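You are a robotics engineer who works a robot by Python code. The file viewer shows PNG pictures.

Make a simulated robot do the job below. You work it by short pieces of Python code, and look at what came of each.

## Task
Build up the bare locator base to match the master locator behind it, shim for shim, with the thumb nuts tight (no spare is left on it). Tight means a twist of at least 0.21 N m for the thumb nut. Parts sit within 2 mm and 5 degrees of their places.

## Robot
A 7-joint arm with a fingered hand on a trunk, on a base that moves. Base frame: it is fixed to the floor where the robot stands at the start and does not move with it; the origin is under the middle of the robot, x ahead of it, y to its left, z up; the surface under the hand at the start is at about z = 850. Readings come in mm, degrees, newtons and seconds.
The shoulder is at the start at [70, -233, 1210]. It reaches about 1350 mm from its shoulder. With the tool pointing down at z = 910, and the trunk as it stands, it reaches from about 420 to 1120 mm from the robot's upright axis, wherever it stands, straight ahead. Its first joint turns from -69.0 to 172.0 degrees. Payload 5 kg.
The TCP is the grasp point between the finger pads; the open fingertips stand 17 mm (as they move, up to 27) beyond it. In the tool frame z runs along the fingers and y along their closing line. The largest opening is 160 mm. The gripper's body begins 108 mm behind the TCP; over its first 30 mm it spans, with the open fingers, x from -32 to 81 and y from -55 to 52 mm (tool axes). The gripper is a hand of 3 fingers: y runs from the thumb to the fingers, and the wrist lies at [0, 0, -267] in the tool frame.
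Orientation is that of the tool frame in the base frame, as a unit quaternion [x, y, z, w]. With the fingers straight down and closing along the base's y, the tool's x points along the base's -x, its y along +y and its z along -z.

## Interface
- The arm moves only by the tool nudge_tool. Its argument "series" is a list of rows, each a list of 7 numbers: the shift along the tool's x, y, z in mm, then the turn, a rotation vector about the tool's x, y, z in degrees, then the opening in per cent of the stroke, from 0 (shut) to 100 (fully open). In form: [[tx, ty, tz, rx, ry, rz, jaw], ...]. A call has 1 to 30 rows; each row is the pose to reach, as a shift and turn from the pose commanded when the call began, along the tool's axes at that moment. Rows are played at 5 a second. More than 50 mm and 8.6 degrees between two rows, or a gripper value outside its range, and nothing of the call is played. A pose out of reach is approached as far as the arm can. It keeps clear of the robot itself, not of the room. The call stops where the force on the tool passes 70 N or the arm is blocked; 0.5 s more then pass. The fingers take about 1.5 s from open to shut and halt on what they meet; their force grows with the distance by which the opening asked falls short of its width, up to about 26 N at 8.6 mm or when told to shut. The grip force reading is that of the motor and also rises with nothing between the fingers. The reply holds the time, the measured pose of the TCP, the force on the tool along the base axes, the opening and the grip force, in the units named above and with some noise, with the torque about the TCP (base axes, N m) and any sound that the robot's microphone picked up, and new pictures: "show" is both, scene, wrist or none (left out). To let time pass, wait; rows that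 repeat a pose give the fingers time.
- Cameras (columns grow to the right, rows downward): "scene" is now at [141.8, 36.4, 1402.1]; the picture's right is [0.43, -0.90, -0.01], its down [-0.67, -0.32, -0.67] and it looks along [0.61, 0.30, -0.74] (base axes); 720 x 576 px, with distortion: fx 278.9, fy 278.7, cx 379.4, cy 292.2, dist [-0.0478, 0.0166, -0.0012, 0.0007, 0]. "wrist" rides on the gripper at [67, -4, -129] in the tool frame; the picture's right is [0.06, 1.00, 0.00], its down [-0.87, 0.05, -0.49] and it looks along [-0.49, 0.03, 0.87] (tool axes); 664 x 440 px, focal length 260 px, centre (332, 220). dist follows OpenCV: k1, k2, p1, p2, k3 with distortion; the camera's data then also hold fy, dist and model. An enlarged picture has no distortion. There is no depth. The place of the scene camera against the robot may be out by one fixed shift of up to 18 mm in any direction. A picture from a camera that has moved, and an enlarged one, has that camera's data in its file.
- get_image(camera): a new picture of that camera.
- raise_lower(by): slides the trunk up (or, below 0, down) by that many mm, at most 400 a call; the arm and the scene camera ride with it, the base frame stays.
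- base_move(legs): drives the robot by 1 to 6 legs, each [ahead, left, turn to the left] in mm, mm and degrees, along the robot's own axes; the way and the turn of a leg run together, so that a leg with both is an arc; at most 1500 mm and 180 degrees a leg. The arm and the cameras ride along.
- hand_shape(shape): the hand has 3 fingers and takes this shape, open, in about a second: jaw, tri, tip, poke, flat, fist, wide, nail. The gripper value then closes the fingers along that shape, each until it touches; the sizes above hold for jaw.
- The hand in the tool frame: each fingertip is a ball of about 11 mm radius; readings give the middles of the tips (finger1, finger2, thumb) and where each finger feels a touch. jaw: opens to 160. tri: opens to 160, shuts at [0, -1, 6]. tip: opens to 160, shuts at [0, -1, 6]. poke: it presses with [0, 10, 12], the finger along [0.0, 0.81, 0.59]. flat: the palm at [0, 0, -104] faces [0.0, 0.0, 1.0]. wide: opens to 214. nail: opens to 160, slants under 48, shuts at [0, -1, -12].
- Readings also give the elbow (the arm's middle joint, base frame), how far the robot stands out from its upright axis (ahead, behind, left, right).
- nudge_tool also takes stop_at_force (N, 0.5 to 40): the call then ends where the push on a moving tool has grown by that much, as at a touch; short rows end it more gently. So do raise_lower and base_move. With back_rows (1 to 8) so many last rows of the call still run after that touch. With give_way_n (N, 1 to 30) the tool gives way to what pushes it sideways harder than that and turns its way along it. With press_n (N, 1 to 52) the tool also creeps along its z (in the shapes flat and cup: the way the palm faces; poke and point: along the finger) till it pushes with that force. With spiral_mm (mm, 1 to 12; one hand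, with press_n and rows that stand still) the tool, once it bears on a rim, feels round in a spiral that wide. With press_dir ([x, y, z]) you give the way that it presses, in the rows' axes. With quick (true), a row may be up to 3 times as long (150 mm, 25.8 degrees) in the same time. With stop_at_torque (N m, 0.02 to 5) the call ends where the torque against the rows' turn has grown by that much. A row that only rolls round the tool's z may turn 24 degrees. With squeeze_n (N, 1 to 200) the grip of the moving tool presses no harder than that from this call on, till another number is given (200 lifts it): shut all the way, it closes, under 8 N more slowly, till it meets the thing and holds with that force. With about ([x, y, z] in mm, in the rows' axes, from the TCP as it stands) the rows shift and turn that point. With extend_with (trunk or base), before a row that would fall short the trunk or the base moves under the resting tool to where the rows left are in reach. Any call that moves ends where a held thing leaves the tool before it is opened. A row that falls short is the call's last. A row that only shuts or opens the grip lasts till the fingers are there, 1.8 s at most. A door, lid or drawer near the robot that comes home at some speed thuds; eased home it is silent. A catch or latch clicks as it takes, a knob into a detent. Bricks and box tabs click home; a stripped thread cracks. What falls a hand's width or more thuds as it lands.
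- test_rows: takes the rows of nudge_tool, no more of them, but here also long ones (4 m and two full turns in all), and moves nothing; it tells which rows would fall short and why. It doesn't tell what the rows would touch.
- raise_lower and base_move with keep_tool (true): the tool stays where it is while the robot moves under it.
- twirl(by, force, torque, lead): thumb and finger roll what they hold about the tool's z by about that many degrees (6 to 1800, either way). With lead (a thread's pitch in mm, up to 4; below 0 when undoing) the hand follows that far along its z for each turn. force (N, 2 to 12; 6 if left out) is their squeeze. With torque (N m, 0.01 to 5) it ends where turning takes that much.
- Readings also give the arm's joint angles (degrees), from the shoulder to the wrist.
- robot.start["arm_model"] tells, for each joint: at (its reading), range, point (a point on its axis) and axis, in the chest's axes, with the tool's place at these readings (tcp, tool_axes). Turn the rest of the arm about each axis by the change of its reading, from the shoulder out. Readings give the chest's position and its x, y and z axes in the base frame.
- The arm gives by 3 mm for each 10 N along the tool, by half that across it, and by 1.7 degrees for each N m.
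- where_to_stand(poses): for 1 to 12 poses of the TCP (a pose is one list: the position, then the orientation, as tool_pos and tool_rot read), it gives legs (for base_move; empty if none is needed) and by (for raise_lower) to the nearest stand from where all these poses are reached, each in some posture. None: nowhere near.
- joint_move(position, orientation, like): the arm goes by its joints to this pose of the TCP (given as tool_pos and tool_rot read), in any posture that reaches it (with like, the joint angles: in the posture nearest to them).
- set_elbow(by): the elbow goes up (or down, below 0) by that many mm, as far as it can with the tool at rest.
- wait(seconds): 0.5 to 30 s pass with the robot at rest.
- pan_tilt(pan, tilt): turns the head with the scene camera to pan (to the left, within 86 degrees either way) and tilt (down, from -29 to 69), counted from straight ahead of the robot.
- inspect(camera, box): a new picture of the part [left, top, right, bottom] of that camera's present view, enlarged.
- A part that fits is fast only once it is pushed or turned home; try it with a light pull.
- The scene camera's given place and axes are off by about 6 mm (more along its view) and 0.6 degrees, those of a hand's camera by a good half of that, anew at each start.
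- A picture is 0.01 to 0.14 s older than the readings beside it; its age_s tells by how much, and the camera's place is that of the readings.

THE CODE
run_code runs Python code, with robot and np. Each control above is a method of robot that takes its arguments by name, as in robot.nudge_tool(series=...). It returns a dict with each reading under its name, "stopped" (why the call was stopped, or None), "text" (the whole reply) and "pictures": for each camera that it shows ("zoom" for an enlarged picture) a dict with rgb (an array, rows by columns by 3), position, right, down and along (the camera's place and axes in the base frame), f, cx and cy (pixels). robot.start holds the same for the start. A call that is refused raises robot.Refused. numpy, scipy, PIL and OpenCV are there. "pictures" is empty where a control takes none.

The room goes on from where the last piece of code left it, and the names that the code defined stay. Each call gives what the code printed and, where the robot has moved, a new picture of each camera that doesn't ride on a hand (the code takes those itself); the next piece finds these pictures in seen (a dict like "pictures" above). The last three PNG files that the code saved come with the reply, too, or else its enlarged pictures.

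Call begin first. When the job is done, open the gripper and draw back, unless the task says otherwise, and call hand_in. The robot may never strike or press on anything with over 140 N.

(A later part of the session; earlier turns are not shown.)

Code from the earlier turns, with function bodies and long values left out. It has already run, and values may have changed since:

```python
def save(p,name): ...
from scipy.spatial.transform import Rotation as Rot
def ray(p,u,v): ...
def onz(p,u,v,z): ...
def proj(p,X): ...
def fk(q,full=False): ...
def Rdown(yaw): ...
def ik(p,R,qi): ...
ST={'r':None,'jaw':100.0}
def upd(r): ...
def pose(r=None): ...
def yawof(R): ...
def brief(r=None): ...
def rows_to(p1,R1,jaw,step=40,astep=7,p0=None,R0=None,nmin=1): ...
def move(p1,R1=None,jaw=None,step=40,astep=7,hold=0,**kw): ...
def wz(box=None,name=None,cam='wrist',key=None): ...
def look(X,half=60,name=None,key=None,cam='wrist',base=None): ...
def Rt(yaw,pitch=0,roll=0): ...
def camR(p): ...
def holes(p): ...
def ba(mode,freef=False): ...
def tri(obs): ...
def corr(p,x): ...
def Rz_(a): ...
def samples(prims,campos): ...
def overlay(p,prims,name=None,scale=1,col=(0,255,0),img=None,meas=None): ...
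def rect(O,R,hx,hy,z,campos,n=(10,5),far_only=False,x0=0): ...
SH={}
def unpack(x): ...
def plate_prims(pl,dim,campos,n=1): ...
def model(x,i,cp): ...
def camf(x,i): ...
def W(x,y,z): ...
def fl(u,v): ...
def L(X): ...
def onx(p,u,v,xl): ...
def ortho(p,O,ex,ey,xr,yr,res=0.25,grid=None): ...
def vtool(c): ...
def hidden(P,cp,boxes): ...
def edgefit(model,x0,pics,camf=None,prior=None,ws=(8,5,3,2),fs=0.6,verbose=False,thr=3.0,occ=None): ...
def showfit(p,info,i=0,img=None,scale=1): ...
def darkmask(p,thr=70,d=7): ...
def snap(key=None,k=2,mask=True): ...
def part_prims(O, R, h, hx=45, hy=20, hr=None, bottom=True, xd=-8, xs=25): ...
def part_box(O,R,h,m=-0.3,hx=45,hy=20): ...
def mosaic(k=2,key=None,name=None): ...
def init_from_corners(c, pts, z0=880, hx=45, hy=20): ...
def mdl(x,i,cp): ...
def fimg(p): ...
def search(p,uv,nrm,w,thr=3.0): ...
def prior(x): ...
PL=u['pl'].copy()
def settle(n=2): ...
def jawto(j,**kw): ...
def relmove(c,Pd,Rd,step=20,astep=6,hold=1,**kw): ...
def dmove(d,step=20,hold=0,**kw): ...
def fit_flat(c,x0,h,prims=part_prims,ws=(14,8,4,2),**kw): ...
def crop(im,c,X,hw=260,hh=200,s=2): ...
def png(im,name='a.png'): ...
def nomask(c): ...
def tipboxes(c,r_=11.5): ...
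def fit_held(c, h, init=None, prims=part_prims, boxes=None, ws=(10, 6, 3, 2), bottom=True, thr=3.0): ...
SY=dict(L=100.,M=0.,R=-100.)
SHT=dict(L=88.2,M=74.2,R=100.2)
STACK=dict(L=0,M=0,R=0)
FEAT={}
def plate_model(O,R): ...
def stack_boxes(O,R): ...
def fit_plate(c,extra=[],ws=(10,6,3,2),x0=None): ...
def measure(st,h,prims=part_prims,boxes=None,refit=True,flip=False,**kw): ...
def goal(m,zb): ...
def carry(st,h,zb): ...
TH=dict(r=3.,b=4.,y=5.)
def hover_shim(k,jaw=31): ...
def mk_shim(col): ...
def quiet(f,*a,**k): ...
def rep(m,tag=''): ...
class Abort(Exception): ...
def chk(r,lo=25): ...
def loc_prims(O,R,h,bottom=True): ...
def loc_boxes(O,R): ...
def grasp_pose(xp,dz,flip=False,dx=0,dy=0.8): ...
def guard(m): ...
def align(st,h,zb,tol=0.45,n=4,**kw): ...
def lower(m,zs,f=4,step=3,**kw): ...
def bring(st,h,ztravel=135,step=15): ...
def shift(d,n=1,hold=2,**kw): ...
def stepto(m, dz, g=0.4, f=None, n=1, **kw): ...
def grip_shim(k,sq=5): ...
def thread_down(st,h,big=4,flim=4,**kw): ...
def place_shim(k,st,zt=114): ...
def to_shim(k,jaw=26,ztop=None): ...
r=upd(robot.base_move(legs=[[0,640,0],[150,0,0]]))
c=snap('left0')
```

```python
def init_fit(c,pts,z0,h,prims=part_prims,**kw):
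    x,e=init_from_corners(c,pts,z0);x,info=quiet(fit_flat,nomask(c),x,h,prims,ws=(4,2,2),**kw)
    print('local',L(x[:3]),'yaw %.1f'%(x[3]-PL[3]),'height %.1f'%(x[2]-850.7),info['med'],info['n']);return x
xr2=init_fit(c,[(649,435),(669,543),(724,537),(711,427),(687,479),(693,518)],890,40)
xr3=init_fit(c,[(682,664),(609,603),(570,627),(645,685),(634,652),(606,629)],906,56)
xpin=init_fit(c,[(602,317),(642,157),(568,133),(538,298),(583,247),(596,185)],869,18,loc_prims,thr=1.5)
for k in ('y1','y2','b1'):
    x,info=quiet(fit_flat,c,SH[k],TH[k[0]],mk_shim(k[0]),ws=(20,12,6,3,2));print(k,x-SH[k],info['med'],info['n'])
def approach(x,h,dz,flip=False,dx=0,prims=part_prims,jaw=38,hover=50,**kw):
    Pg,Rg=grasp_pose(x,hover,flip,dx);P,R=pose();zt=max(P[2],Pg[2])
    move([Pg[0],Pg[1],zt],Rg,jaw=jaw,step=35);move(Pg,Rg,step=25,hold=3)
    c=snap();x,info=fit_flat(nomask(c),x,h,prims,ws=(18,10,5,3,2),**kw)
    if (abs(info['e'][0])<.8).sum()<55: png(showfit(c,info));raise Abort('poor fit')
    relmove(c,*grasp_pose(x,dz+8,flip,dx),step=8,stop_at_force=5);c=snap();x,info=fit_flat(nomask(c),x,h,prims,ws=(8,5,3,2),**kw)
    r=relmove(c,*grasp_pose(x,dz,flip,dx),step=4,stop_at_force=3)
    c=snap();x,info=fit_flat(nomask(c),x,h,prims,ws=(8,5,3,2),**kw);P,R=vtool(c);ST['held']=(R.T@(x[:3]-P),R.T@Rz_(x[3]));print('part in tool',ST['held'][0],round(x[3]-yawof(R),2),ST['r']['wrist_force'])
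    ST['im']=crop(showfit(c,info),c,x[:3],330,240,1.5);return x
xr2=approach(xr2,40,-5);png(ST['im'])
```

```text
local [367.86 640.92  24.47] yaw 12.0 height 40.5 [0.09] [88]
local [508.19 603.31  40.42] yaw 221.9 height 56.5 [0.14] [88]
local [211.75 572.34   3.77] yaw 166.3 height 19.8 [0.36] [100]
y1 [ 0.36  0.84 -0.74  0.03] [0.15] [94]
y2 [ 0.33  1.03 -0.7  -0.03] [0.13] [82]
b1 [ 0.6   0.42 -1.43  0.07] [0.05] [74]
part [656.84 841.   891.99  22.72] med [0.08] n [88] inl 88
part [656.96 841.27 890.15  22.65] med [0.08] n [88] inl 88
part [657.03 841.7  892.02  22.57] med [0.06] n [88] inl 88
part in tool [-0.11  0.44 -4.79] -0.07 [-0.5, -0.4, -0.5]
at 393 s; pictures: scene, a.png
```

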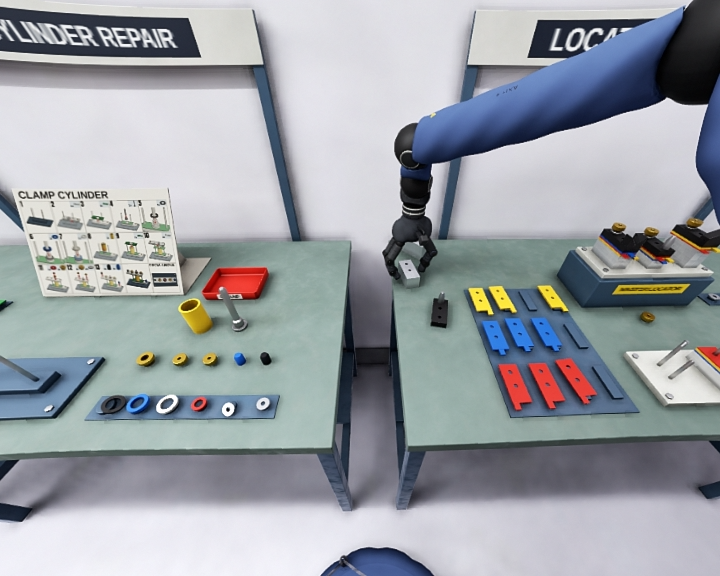

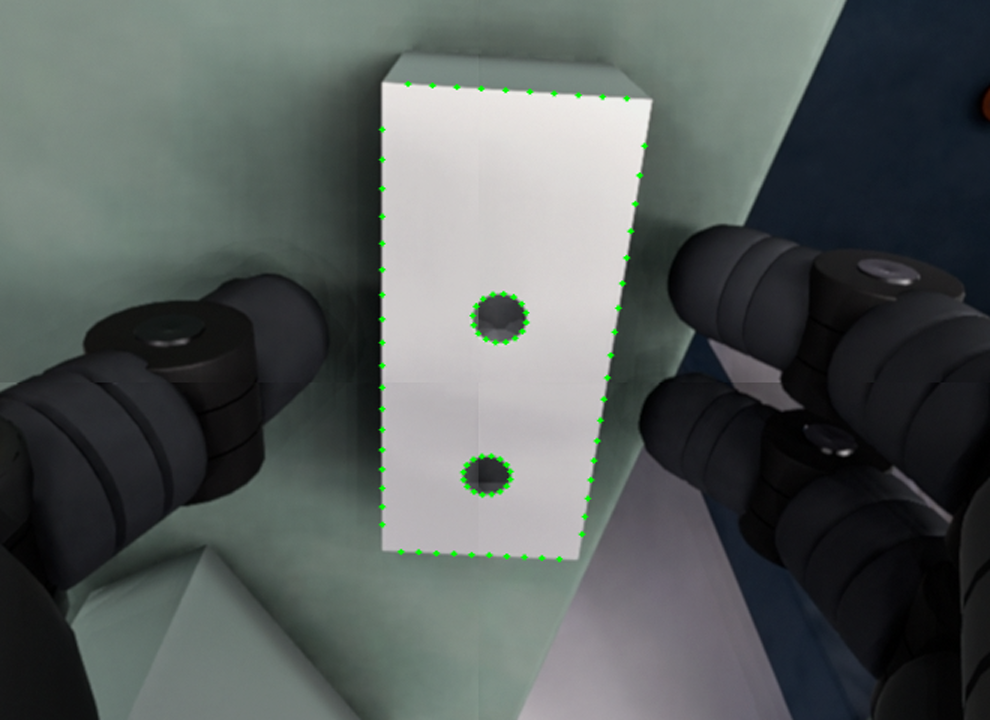

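```python
def grip_lift(dz=60):
    r=jawto(0,squeeze_n=200);print('grip',r['opening'],r['gripper_force']);chk(r)
    r=chk(shift([0,0,8],n=2));print('weight',r['mean force']);chk(shift([0,0,dz-8],n=max(1,int(dz/15)),hold=0))
def turn_to(P,yaw):
    # turn by way of +yaw/-yaw without wrapping: yaw is continuous, between -60 and 260
    y0=yawof(pose()[1]);y0=y0+360 if y0<-80 else y0
    P0=pose()[0];n=int(np.ceil(abs(yaw-y0)/90)) or 1
    for k in range(1,n+1): chk(move(P0+(np.array(P)-P0)*k/n,Rt(y0+(yaw-y0)*k/n),step=25))
def set_down(xl,yl,h,flip=False):
    yaw=PL[3]+(180 if flip else 0);t=ST['held'][0];zt=L(pose()[0])[2]
    turn_to(W(xl,yl,zt),yaw);z=-16+h+t[2]
    chk(move(W(xl,yl,z+8),Rt(yaw),step=15));r=quiet(dmove,[0,0,-14],step=2,stop_at_force=5);print('set down',L(pose()[0]),r['wrist_force'],bool(r['stopped']))
    P,R=pose();x=np.r_[P+R@t,np.degrees(np.arctan2(*(R@ST['held'][1])[[1,0],0]))]
    jawto(38);shift([0,0,max(60,125-z)],n=5,hold=0);return x
grip_lift(85);xr2=set_down(5,595,40)
turn_to(W(300,600,135),PL[3])
xr3=approach(xr3,56,-5,flip=True);png(ST['im']);print(ST['r']['joint angles'])
```

```text
grip 34.9 25.5
weight [0.0, 0.01, -3.31]
set down [  5.27 594.14  19.56] [0.0, -0.7, -2.4] True
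part [802.47 830.04 907.76 232.53] med [0.07] n [88] inl 88
part [800.49 829.04 907.59 232.71] med [0.08] n [88] inl 88
part [800.23 831.23 907.49 232.49] med [0.08] n [88] inl 88
part in tool [-0.43  1.25 -5.01] 180.14 [0.7, -0.1, 0.2]
[109.2, 10.9, -128.9, 61.1, -67.5, 32.7, 6.6]
at 418 s; pictures: scene, a.png
```

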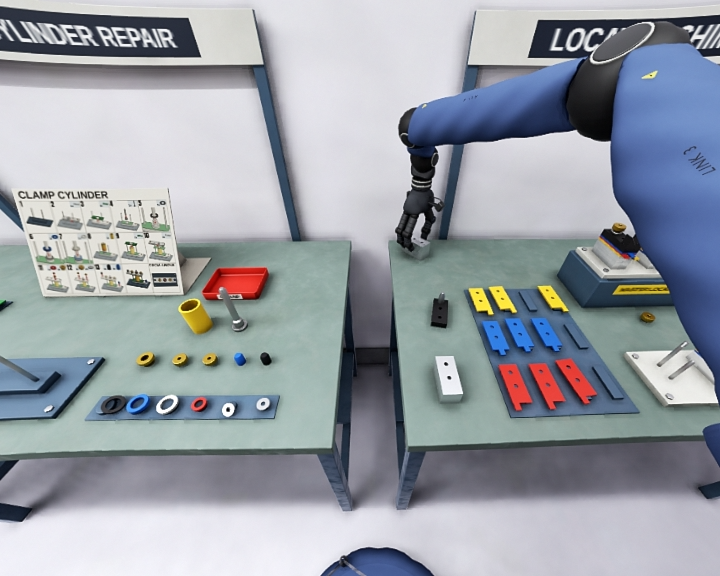

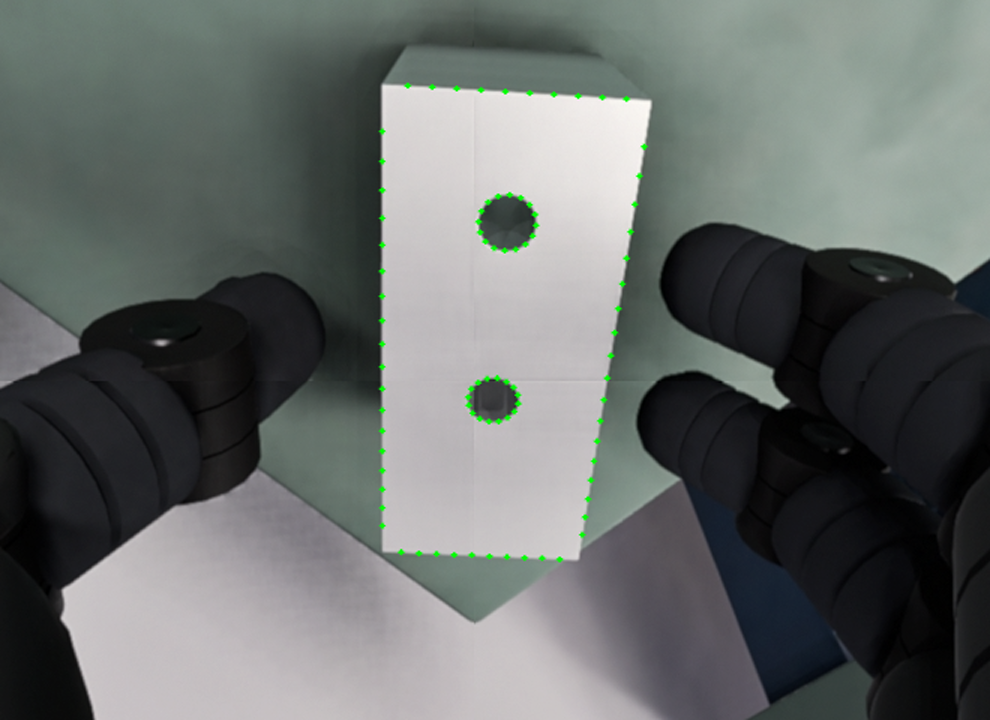

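```python
grip_lift(85);zt=L(pose()[0])[2];chk(move(W(330,590,zt),step=25))
xr3=set_down(106,598,56,flip=True)
turn_to(W(200,580,140),PL[3]);print(ST['r']['joint angles'])
xpin[2]=869
xpin=approach(xpin,18,1.5,flip=True,dx=-3,prims=loc_prims,jaw=36,hover=65,thr=1.5);png(ST['im'])
```

```text
grip 35.4 26.0
weight [0.16, 0.25, -4.97]
set down [105.4  598.53  35.96] [-0.1, -0.1, -4.9] True
[125.4, 33.9, -118.4, 115.8, -70.8, 22.5, 76.4]
part [517.55 742.93 869.36 176.98] med [0.15] n [100] inl 93
part [517.39 743.28 868.77 177.03] med [0.26] n [100] inl 83
part [516.76 743.58 868.9  177.  ] med [0.32] n [100] inl 82
part in tool [2.35 0.3  0.83] 179.94 [-0.6, 0.0, 0.2]
at 450 s; pictures: scene, a.png
```

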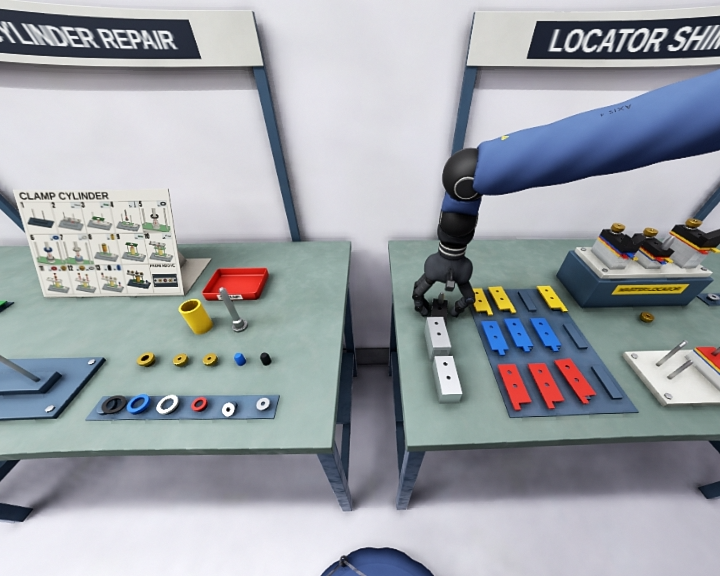

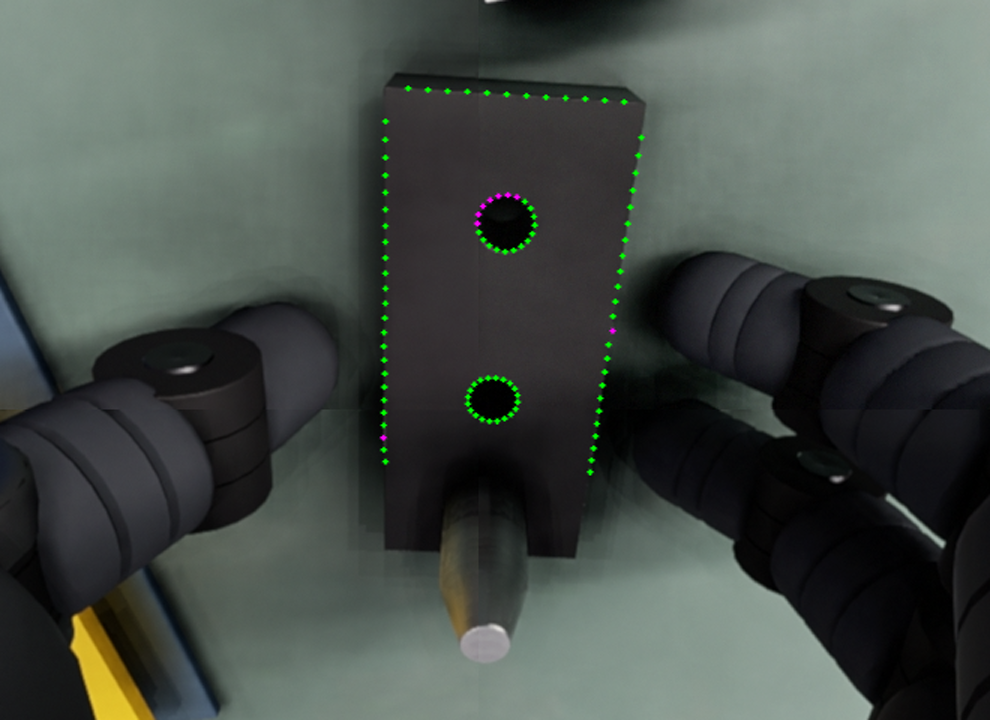

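```python
grip_lift(30);zt=L(pose()[0])[2];chk(move(W(260,590,zt),step=15));chk(shift([0,0,45],n=3,hold=0))
xpin=set_down(250,595,18,flip=True)
turn_to(W(250,595,130),PL[3])
xpin=approach(xpin,18,1.2,flip=False,dx=-2,prims=loc_prims,jaw=36,hover=65,thr=1.5);png(ST['im'])
```

```text
grip 35.9 26.1
weight [0.24, 0.16, -5.04]
set down [250.78 595.75   3.56] [0.5, -0.6, -3.6] True
part [555.65 776.37 869.59  10.71] med [0.18] n [96] inl 89
part [555.5  777.89 869.4   10.58] med [0.35] n [95] inl 73
part [556.6  776.95 869.4   10.58] med [0.34] n [99] inl 76
part in tool [-1.91  0.4   1.74] -0.08 [0.1, 0.6, -0.3]
at 482 s; pictures: scene, a.png
```

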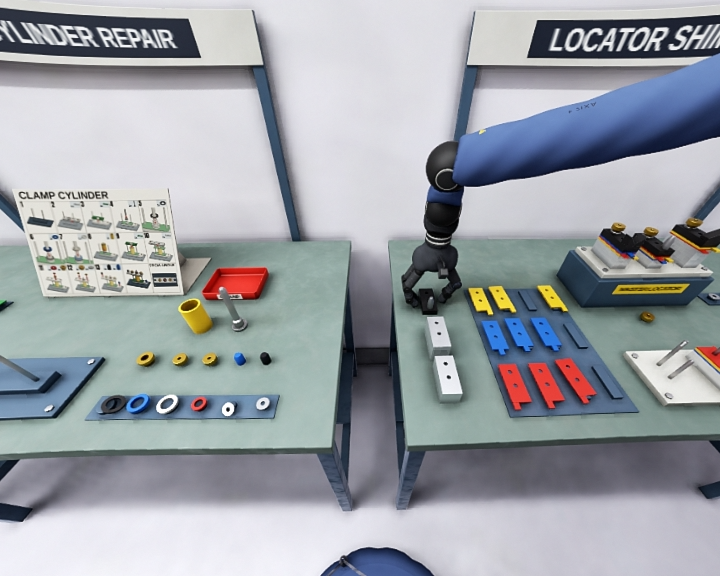

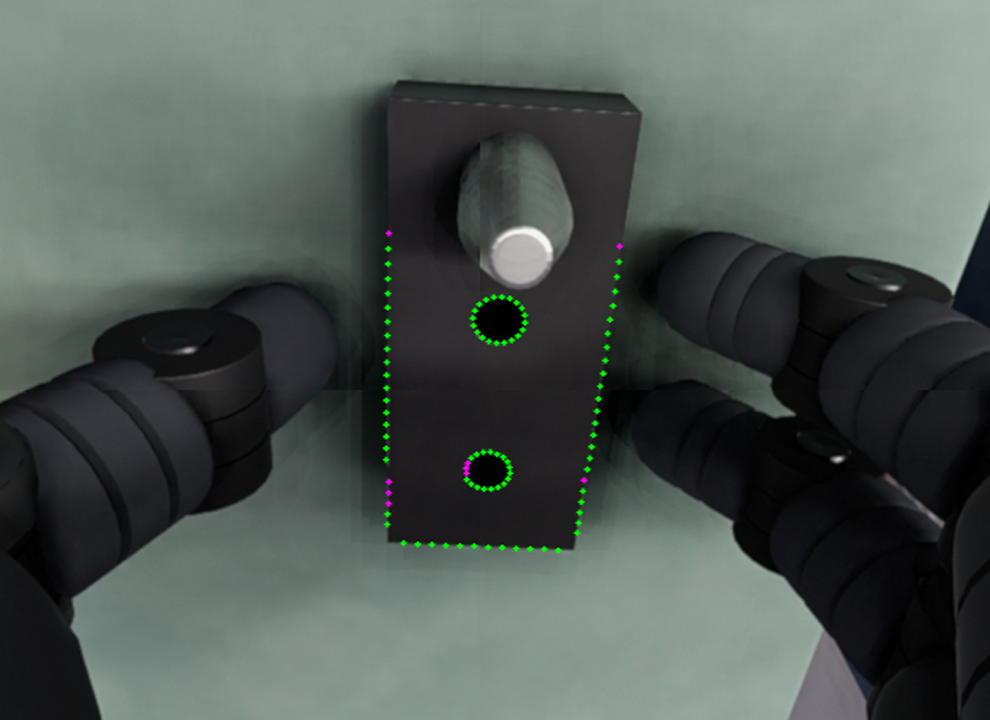

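```python
def loc_prims2(O,R,h,bottom=True):
    C=lambda x,y,z=0:O+R@np.array([x,y,z],float)
    pr=[('seg',C(-24,-20),C(45,-20),20),('seg',C(-24,20),C(45,20),20),('seg',C(45,-20),C(45,20),16),('seg',C(-45,-20,-h),C(-45,20,-h),16),('seg',C(-45,-20,-h),C(-45,-20,0),6),('seg',C(-45,20,-h),C(-45,20,0),6)]
    for x_ in (-8,25): pr.append(('circ',C(x_,0),R[:,2],4.72,20,180))
    return pr
def loc_boxes2(O,R): return [part_box(O,R,18)]
def fit_held(c,h,init=None,prims=part_prims,boxes=None,ws=(10,6,3,2),bottom=True,thr=3.0,tilt=0.05):
    P,R=vtool(c);t0,Q0=init if init is not None else ST['held']
    def ps(x): return P+R@(t0+x[:3]),R@Rot.from_rotvec(np.radians(x[3:])).as_matrix()@Q0
    boxes=boxes or (lambda O,Rr:[part_box(O,Rr,h)])
    tb=[(P+R@np.array([t[0],t[1],t[2]-3]),R,[-9,-13,-9],[9,13,9]) for t in ST['r']['fingertips']] if h<20 else []
    x,info=edgefit(lambda x,i,cp:prims(*ps(x),h,bottom=bottom),np.zeros(6),[nomask(c)],prior=lambda x:x*[.05,.05,.05,tilt,tilt,.05],ws=ws,occ=lambda x,i:boxes(*ps(x))+tb,thr=thr)
    O,Rr=ps(x);ST['held']=(R.T@(O-P),R.T@Rr)
    e=info['e'][0];print('held',ST['held'][0],'rot',np.degrees(Rot.from_matrix(ST['held'][1]@np.diag([-1.,1,-1])).as_rotvec()),'med',info['med'],'n',info['n'],'inl',int((abs(e)<.6).sum()),'sd',info['sd'])
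    return O,Rr,info
kwl=dict(prims=loc_prims2,boxes=loc_boxes2,thr=1.5)
h0=ST['held'];print('flat',h0[0],np.degrees(Rot.from_matrix(h0[1]@np.diag([-1.,1,-1])).as_rotvec()))
fit_held(ST['pic'],18,**kwl);ST['held']=h0
grip_lift(60);c=snap();fit_held(c,18,**kwl);ST['held']=h0
O,Rr,info=fit_held(c,18,tilt=1.5,**kwl);png(crop(showfit(c,info),c,O,330,240,1.5))
chk(move(W(250,595,140),step=20));chk(move(W(150,560,140),step=20))
r=upd(robot.base_move(legs=[[-150,0,0],[0,-520,0]]));print(r['stopped'],r['robot x, y, heading'],L(pose()[0]));brief()
```

```text
flat [-1.91  0.4   1.74] [0.07 0.3  0.08]
held [-2.04  0.38  1.95] rot [0.37 0.33 0.03] med [0.3] n [124] inl 93 sd [0.02 0.02 0.05 0.16 0.08 0.04]
grip 36.2 26.1
weight [0.39, 0.18, -5.09]
held [-2.08  0.53  1.58] rot [ 0.77 -0.35  0.04] med [0.13] n [104] inl 96 sd [0.02 0.02 0.05 0.16 0.08 0.03]
held [-2.1   0.51  1.53] rot [ 0.52 -0.24  0.02] med [0.12] n [104] inl 94 sd [0.02 0.02 0.05 0.13 0.07 0.03]
STOP: stopped in row 4: the held thing left the tool; the commanded pose is now the measured one
Traceback (most recent call last):
  File "code61", line 22, in <module>
    chk(move(W(250,595,140),step=20));chk(move(W(150,560,140),step=20))
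                                      ~~~^^^^^^^^^^^^^^^^^^^^^^^^^^^^^^
  File "code37", line 5, in chk
    if r['stopped'] and 'left the tool' in r['stopped']: raise Abort(r['stopped'])
                                                         ^^^^^^^^^^^^^^^^^^^^^^^^^
Abort: stopped in row 4: the held thing left the tool; the commanded pose is now the measured one
at 489 s; pictures: scene, a.png
```

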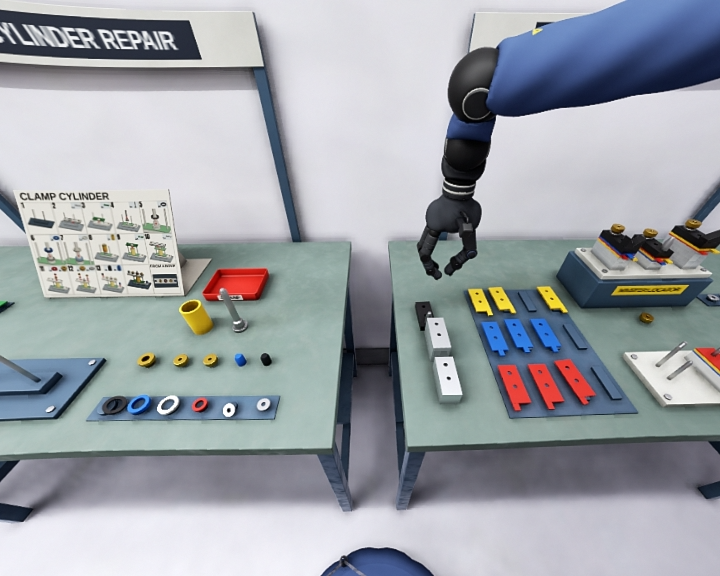

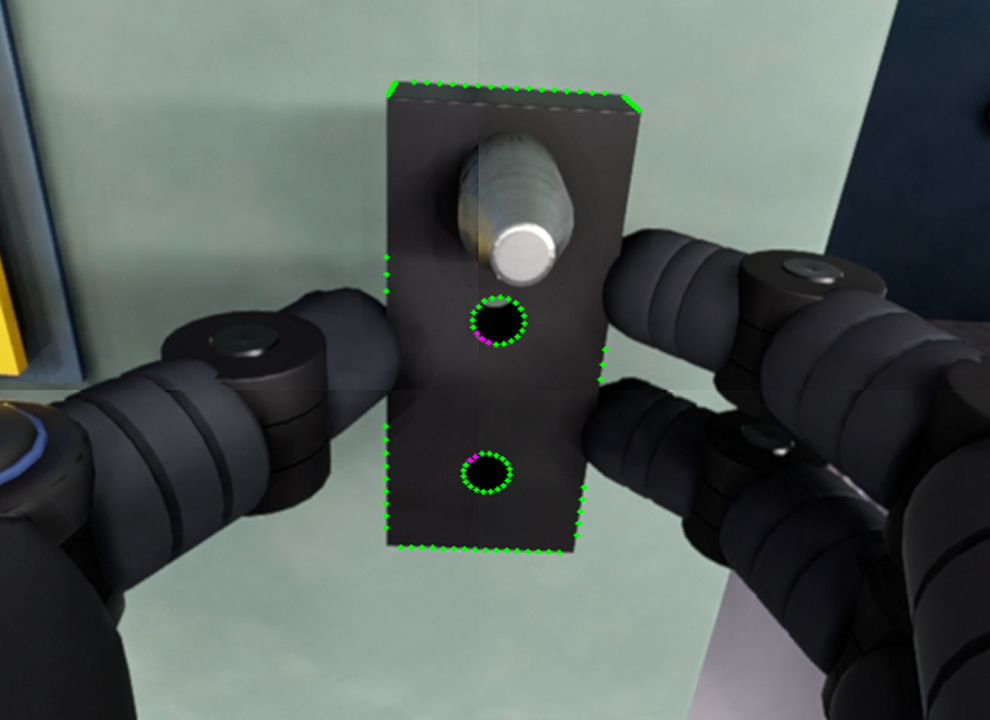

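```python
print(ST['r']['text'])
jawto(60);move(W(190,600,150),Rt(10.6),hold=2);c=snap('fall2');png(c['rgb'])
```

```text
clock: 488.7
tool_pos: [515.2, 755.6, 1009.8]
tool_rot: [-0.094, 0.996, 0.002, 0.004]
wrist_force: [0.5, -0.8, 0.3]
wrist_torque: [-0.01, -0.02, 0.0]
opening: 8.7
gripper_force: 0.1
shape: jaw
fingertips: [[15.4, 14.0, 6.6], [-15.8, 15.1, 5.8], [-0.1, -16.2, 5.1]]
joint angles: [124.5, 33.4, -117.3, 114.1, -71.8, 22.2, 75.6]
elbow: [356.3, 362.4, 1473.1]
joints allow a turn about the tool's z of: [90.0, -250.0]
trunk travel left (down, up): [-600.0, 340.0]
robot x, y, heading: [-199.5, 801.3, 8.5]
stands out: [751.0, 280.0, 280.0, 612.0]
chest position: [-191.9, 796.9, 1209.9]
chest axes: [[0.9886, 0.1506, -0.0049], [-0.1506, 0.9886, 0.003], [0.0053, -0.0022, 1.0]]
head pan, tilt: [0.1, 41.9]
heard: thud
stopped in row 4: the held thing left the tool; the commanded pose is now the measured one
at 492 s; pictures: scene, a.png
```

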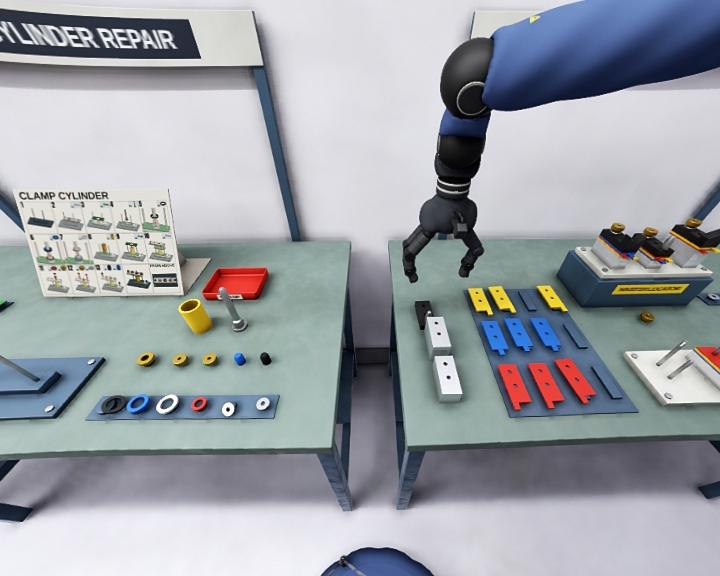

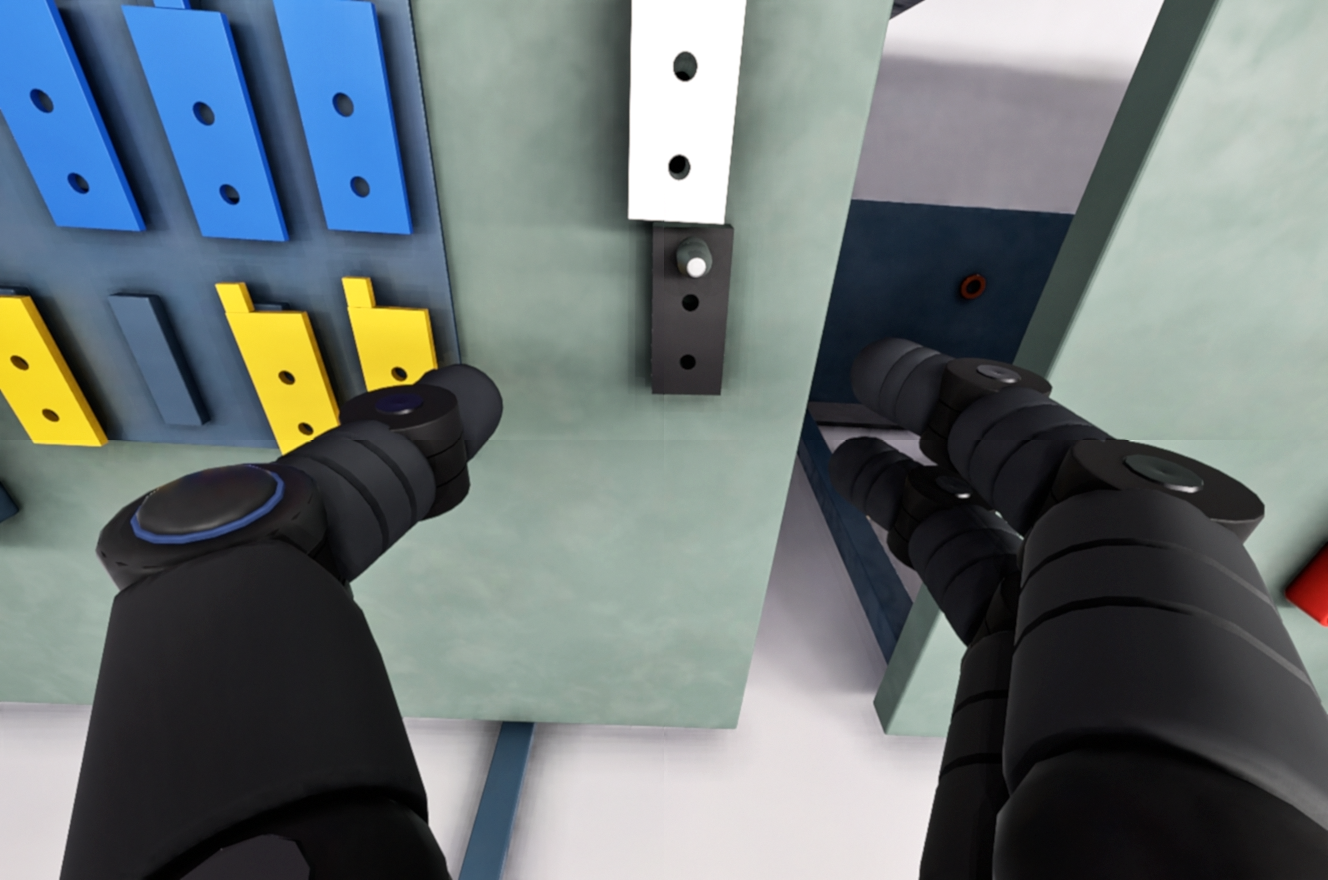

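```python
xpin=init_fit(c,[(653,224),(652,394),(721,395),(733,226),(690,302),(688,362)],869,18,loc_prims,thr=1.5)
move(W(150,560,170),Rt(10.6))
r=upd(robot.base_move(legs=[[-140,0,0],[0,-490,0]]));print(r['stopped'],r['robot x, y, heading'],L(pose()[0]));brief()
move(W(0,0,150),Rt(10.6),hold=2);print(ST['r']['joint angles']);c=snap();Op,Rp,info=fit_plate(c,ws=(20,12,6,3,2))
def grasp_pose(xp,dz,flip=False,dx=0,dy=0.8,roll=None):
    roll=ST.get('roll',0) if roll is None else roll
    Rd=Rt(xp[3]+(180 if flip else 0),0,roll);return xp[:3]+Rz_(xp[3])@[dx,0,0]+[0,0,dz]-Rd[:,1]*dy,Rd
Rr_=Rt(0,0,-1.3);print('tip heights with roll',(Rr_@[0,-29,4.5])[2],(Rr_@[0,29,5.9])[2])
png(showfit(c,info))
```

```text
local [206.07 611.32   3.04] yaw 2.2 height 19.1 [0.1] [99]
None [-255.2, 287.4, 9.7] [  2.78  80.27 169.56]
t=498 pos [ 400.6  222.8 1036.3] yaw 11.6 z-axis [0.0, -0.004, -1.0] F [-0.7, 0.7, 0.1] open 95.0 gf 0.1 stop None
[132.6, 43.7, -124.5, 122.8, -71.8, 23.0, 72.4]
plate d [-1.29  0.49 -0.43 -0.01 -0.02  0.13] med [0.08] n [176] inl 160 sd [0.02 0.02 0.04 0.01 0.02 0.03]
tip heights with roll -5.1567744155628015 -5.240548721393261
at 499 s; pictures: scene, a.png
```

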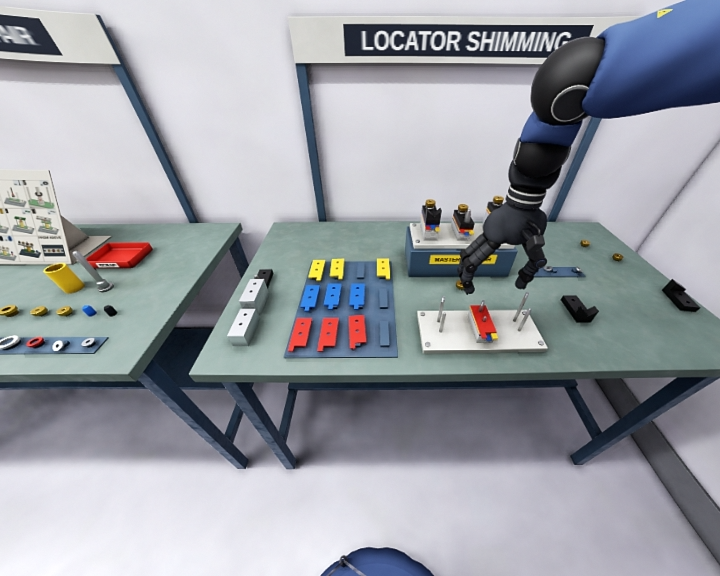

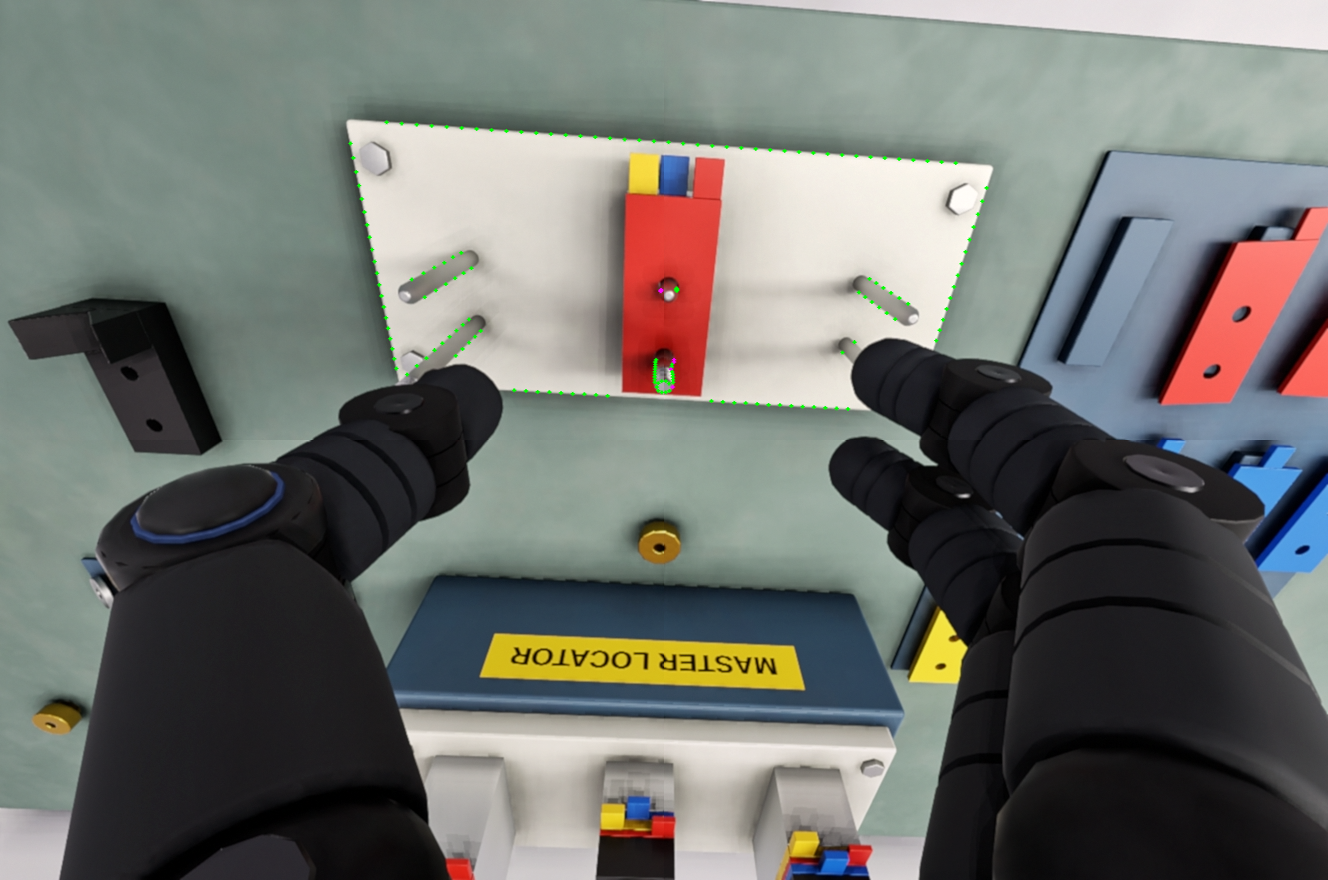

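```python
ST['roll']=-1.3
move(W(120,300,150),Rt(10.6))
xpin=approach(xpin,18,-1.0,flip=False,dx=-2,prims=loc_prims,jaw=36,hover=80,thr=1.5);print(ST['r'].get('touch'),ST['r']['joint angles'])
h0=ST['held'];r=jawto(0,squeeze_n=200);print('grip',r['opening'],r['gripper_force'],r['fingertips'],r.get('touch'),r['wrist_force'])
chk(shift([0,0,5],n=2));chk(shift([40,-15,0],n=4))
for i in range(3):
    c=snap();ST['held']=h0;O,Rr,info=fit_held(c,18,tilt=1.,**kwl);r=ST['r'];print(r['opening'],r['gripper_force'],r['fingertips'],r.get('touch'))
    if i<2: chk(shift([0,-25,0],hold=0));chk(shift([0,25,0],hold=0));chk(upd(robot.wait(seconds=3)))
png(crop(showfit(c,info),c,O,330,240,1.5))
```

```text
part [502.04 782.2  869.48  12.91] med [0.21] n [100] inl 91
part [502.27 783.29 869.07  12.94] med [0.36] n [99] inl 90
STOP: stopped in row 3: the force on the tool changed by as much as was asked; the commanded pose now lies on the row's line, as far along as the tool got
part [501.51 782.2  870.37  12.85] med [0.34] n [100] inl 88
part in tool [-2.34  0.86 -0.2 ] 0.11 [0.0, -0.6, 0.8]
[None, None, [1.8, -45.4, 17.4]] [105.7, -21.6, -120.7, 52.6, -66.9, 33.3, 74.4]
grip 35.9 26.1 [[15.9, 27.5, 5.9], [-15.3, 27.7, 6.1], [0.6, -28.6, 4.1]] [[14.8, 20.2, 5.6], [-15.2, 19.7, 6.3], [-0.7, -19.2, 4.4]] [-0.3, 1.1, 0.4]
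held [-2.56  0.72 -0.5 ] rot [ 1.51 -0.37 -0.24] med [0.22] n [101] inl 86 sd [0.02 0.02 0.05 0.14 0.07 0.04]
35.8 25.7 [[15.9, 27.5, 5.9], [-15.3, 27.7, 6.1], [0.6, -28.6, 4.1]] [[14.3, 20.5, 6.1], [-14.8, 19.7, 6.2], [-0.1, -20.0, 3.8]]
held [-2.61  0.73 -0.44] rot [ 1.52 -0.45 -0.25] med [0.25] n [103] inl 93 sd [0.02 0.02 0.05 0.14 0.07 0.04]
35.8 26.3 [[15.9, 27.5, 5.9], [-15.3, 27.7, 6.1], [0.6, -28.6, 4.1]] [[15.3, 19.3, 5.6], [-15.1, 19.9, 6.4], [0.9, -19.6, 3.9]]
held [-2.63  0.72 -0.4 ] rot [ 1.66 -0.8  -0.23] med [0.22] n [104] inl 93 sd [0.02 0.02 0.05 0.14 0.07 0.04]
35.6 26.5 [[15.9, 27.5, 5.9], [-15.3, 27.7, 6.1], [0.6, -28.6, 4.1]] [[15.5, 19.7, 6.4], [-15.1, 20.6, 5.7], [0.2, -19.3, 4.2]]
at 525 s; pictures: scene, a.png
```

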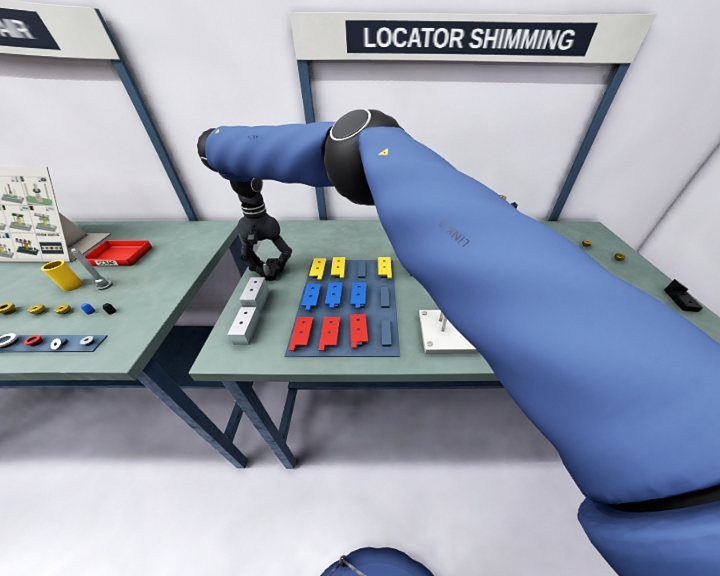

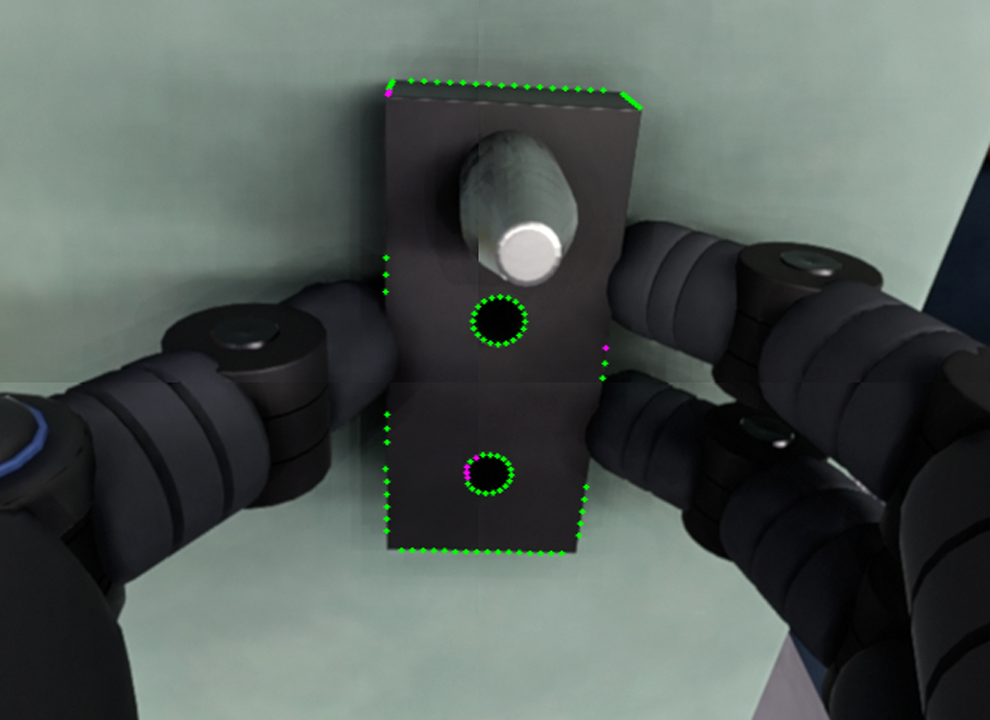

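```python
def go(xl,yl,zb,h,step=10,yaw=0):
    Rd=Rz_(PL[3]+yaw)@ST['held'][1].T;return chk(move(W(xl,yl,zb+h)-Rd@ST['held'][0],Rd,step=step,astep=3))
def low_route(pts,h,st,step=10):
    ST['held0']=ST['held']
    for p_ in pts: go(*p_,h,step)
    go(135,SY[st],SHT[st]+8,h,step);go(0,SY[st],SHT[st]+8,h,step);settle(2)
ST['F0']=np.array([0,0,-5.1])
low_route([(246,596,11),(205,500,11),(135,200,11),(135,0,11)],18,'M')
m=thread_down('M',18,tilt=1.5,flim=6,**kwl);png(ST['im'])
```

```text
start z 82.7 stud [ 0.47 -1.2 ] dowel [ 0.47 -1.36] rot [ 0.02 -0.36  0.28] F [0.0, 0.1, -5.1] held [-2.71  0.19 -0.11]
step -4.01561 z 77.6 stud [-0.18 -0.15] dowel [-0.18 -0.03] rot [ 0.19  0.2  -0.21] F [-0.9, -0.2, -4.9] held [-2.71  0.18 -0.08]
step -0.910203 z 76.7 stud [-0.45 -0.19] dowel [-0.45 -0.08] rot [ 0.23  0.12 -0.19] F [-0.7, 0.2, -5.9] held [-2.7   0.17 -0.06]
step -1.3 z 75.5 stud [-0.39 -0.33] dowel [-0.39 -0.21] rot [ 0.24  0.14 -0.2 ] F [0.0, -0.6, -5.6] held [-2.71  0.18 -0.06]
step -1.3 z 74.3 stud [-0.12 -0.51] dowel [-0.12 -0.4 ] rot [-0.22 -0.34 -0.18] F [0.2, 0.4, -4.7] held [-2.7   0.18 -0.06]
step -1.3 z 73.0 stud [ 0.03 -0.85] dowel [ 0.03 -0.75] rot [-0.21 -0.37 -0.18] F [0.3, 0.0, -5.1] held [-2.69  0.18 -0.05]
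step -1.3 z 71.8 stud [0.04 0.74] dowel [0.04 0.71] rot [-0.05  0.14  0.06] F [0.3, 0.7, -4.6] held [-2.7   0.17 -0.01]
step -1.3 z 70.6 stud [ 0.18 -0.5 ] dowel [ 0.18 -0.56] rot [-0.07  0.18  0.1 ] F [1.1, -0.2, -5.6] held [-2.69  0.17 -0.03]
step -4 z 66.7 stud [0.68 0.37] dowel [0.68 0.32] rot [-0.01 -0.28  0.09] F [0.2, 0.8, -5.2] held [-2.69  0.19 -0.02]
step -4 z 62.6 stud [-0.43 -0.1 ] dowel [-0.43 -0.17] rot [-0.02 -0.3   0.11] F [0.9, 0.4, -5.5] held [-2.7   0.2   0.01]
step -4 z 59.1 stud [ 0.55 -0.21] dowel [ 0.55 -0.26] rot [0.01 0.1  0.09] F [-0.6, 0.7, -5.4] held [-2.7   0.21 -0.02]
step -4 z 55.0 stud [ 0.57 -0.24] dowel [ 0.57 -0.3 ] rot [-0.02  0.13  0.1 ] F [-0.1, 0.5, -6.1] held [-2.7   0.22 -0.06]
step -4 z 50.2 stud [-0.28  0.51] dowel [-0.28  0.45] rot [0.03 0.14 0.1 ] F [0.0, 0.2, -4.9] held [-2.71  0.18  0.04]
step -4 z 46.9 stud [-0.02  0.34] dowel [-0.02  0.28] rot [0.02 0.17 0.09] F [1.0, -0.3, -5.4] held [-2.71  0.18  0.03]
step -4 z 42.1 stud [0.21 0.17] dowel [0.21 0.12] rot [0.01 0.12 0.08] F [-0.4, 0.8, -4.6] held [-2.71  0.17  0.09]
step -3.38149 z 39.6 stud [-0.51  0.15] dowel [-0.51  0.11] rot [-0.06  0.16  0.06] F [-0.5, 0.2, -4.3] held [-2.66  0.17 -0.06]
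at 556 s; pictures: scene, a.png
```

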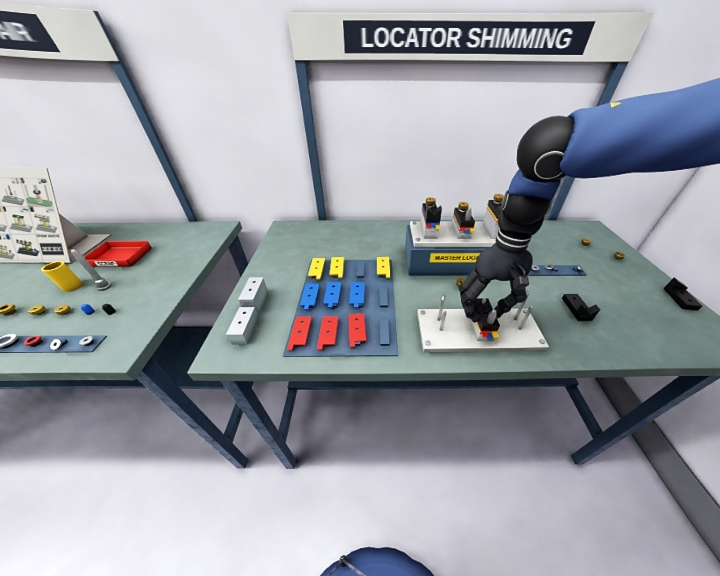

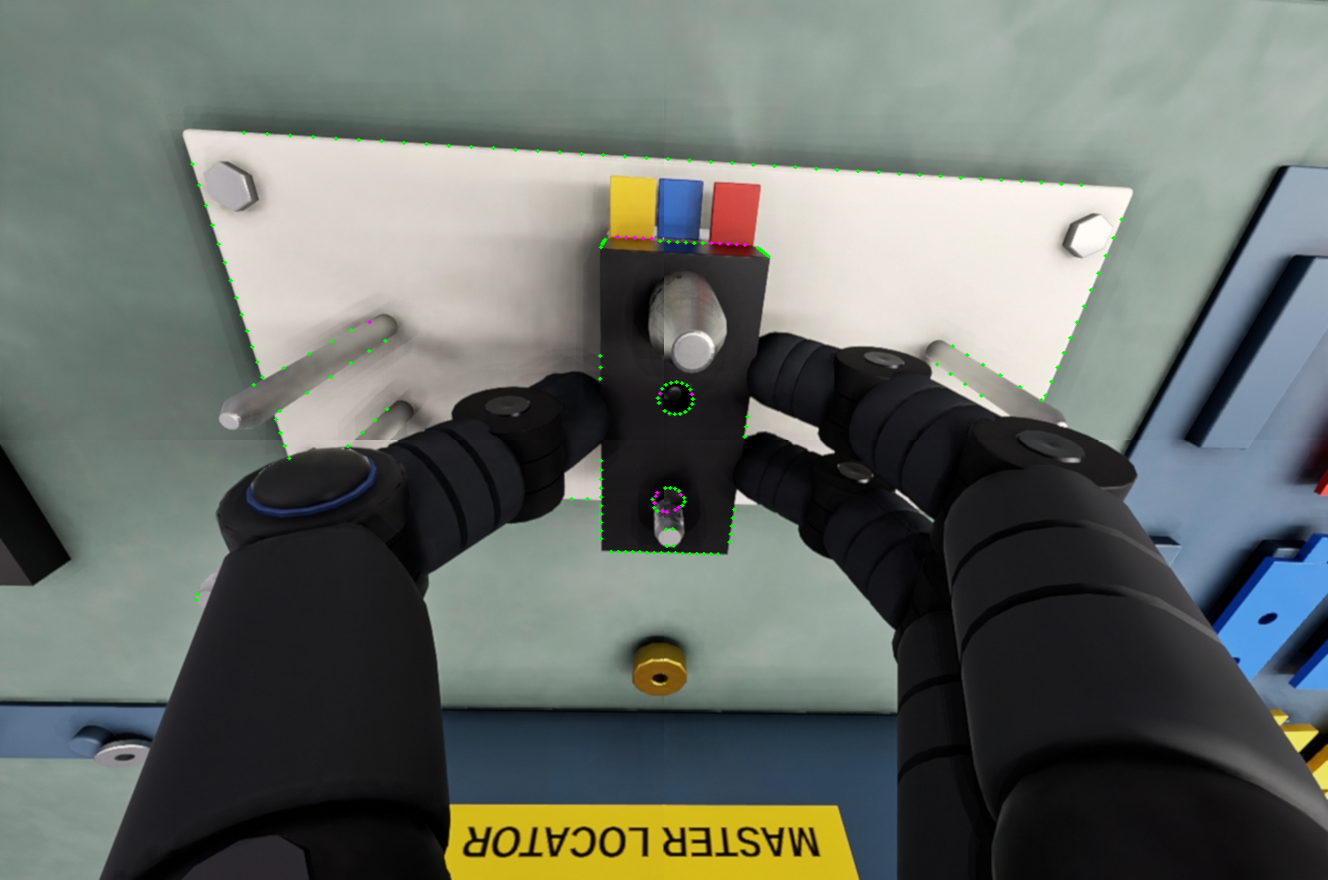

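```python
def seat_release(st,h,jaw=33,feat=False):
    r=shift([0,0,-3.5],n=4,hold=1,stop_at_force=5);print('seat',r['wrist_force'],bool(r['stopped']))
    jawto(jaw);shift([0,0,30],n=6,hold=0,stop_at_force=5);shift([0,0,max(20,150-L(pose()[0])[2])],n=4,hold=1);STACK[st]+=h
    if feat: FEAT[st]=1
    c=snap();ST['im2']=crop(c['rgb'],c,W(0,SY[st]*.5,STACK[st]),400,220,1.3)
seat_release('M',18,feat=True);png(ST['im2'],'a.png')
ST['roll']=-0.7
xr2=approach(xr2,40,-6,hover=70);png(ST['im'],'b.png')
```

```text
seat [0.4, 0.1, -4.4] True
part [310.62 730.71 890.79  10.77] med [0.1] n [88] inl 88
part [309.   729.09 890.39  10.7 ] med [0.12] n [88] inl 88
part [309.42 728.26 892.21  10.68] med [0.12] n [88] inl 88
part in tool [ 0.42 -0.55 -6.85] -0.16 [1.7, -0.7, 0.2]
at 572 s; pictures: scene, a.png, b.png
```

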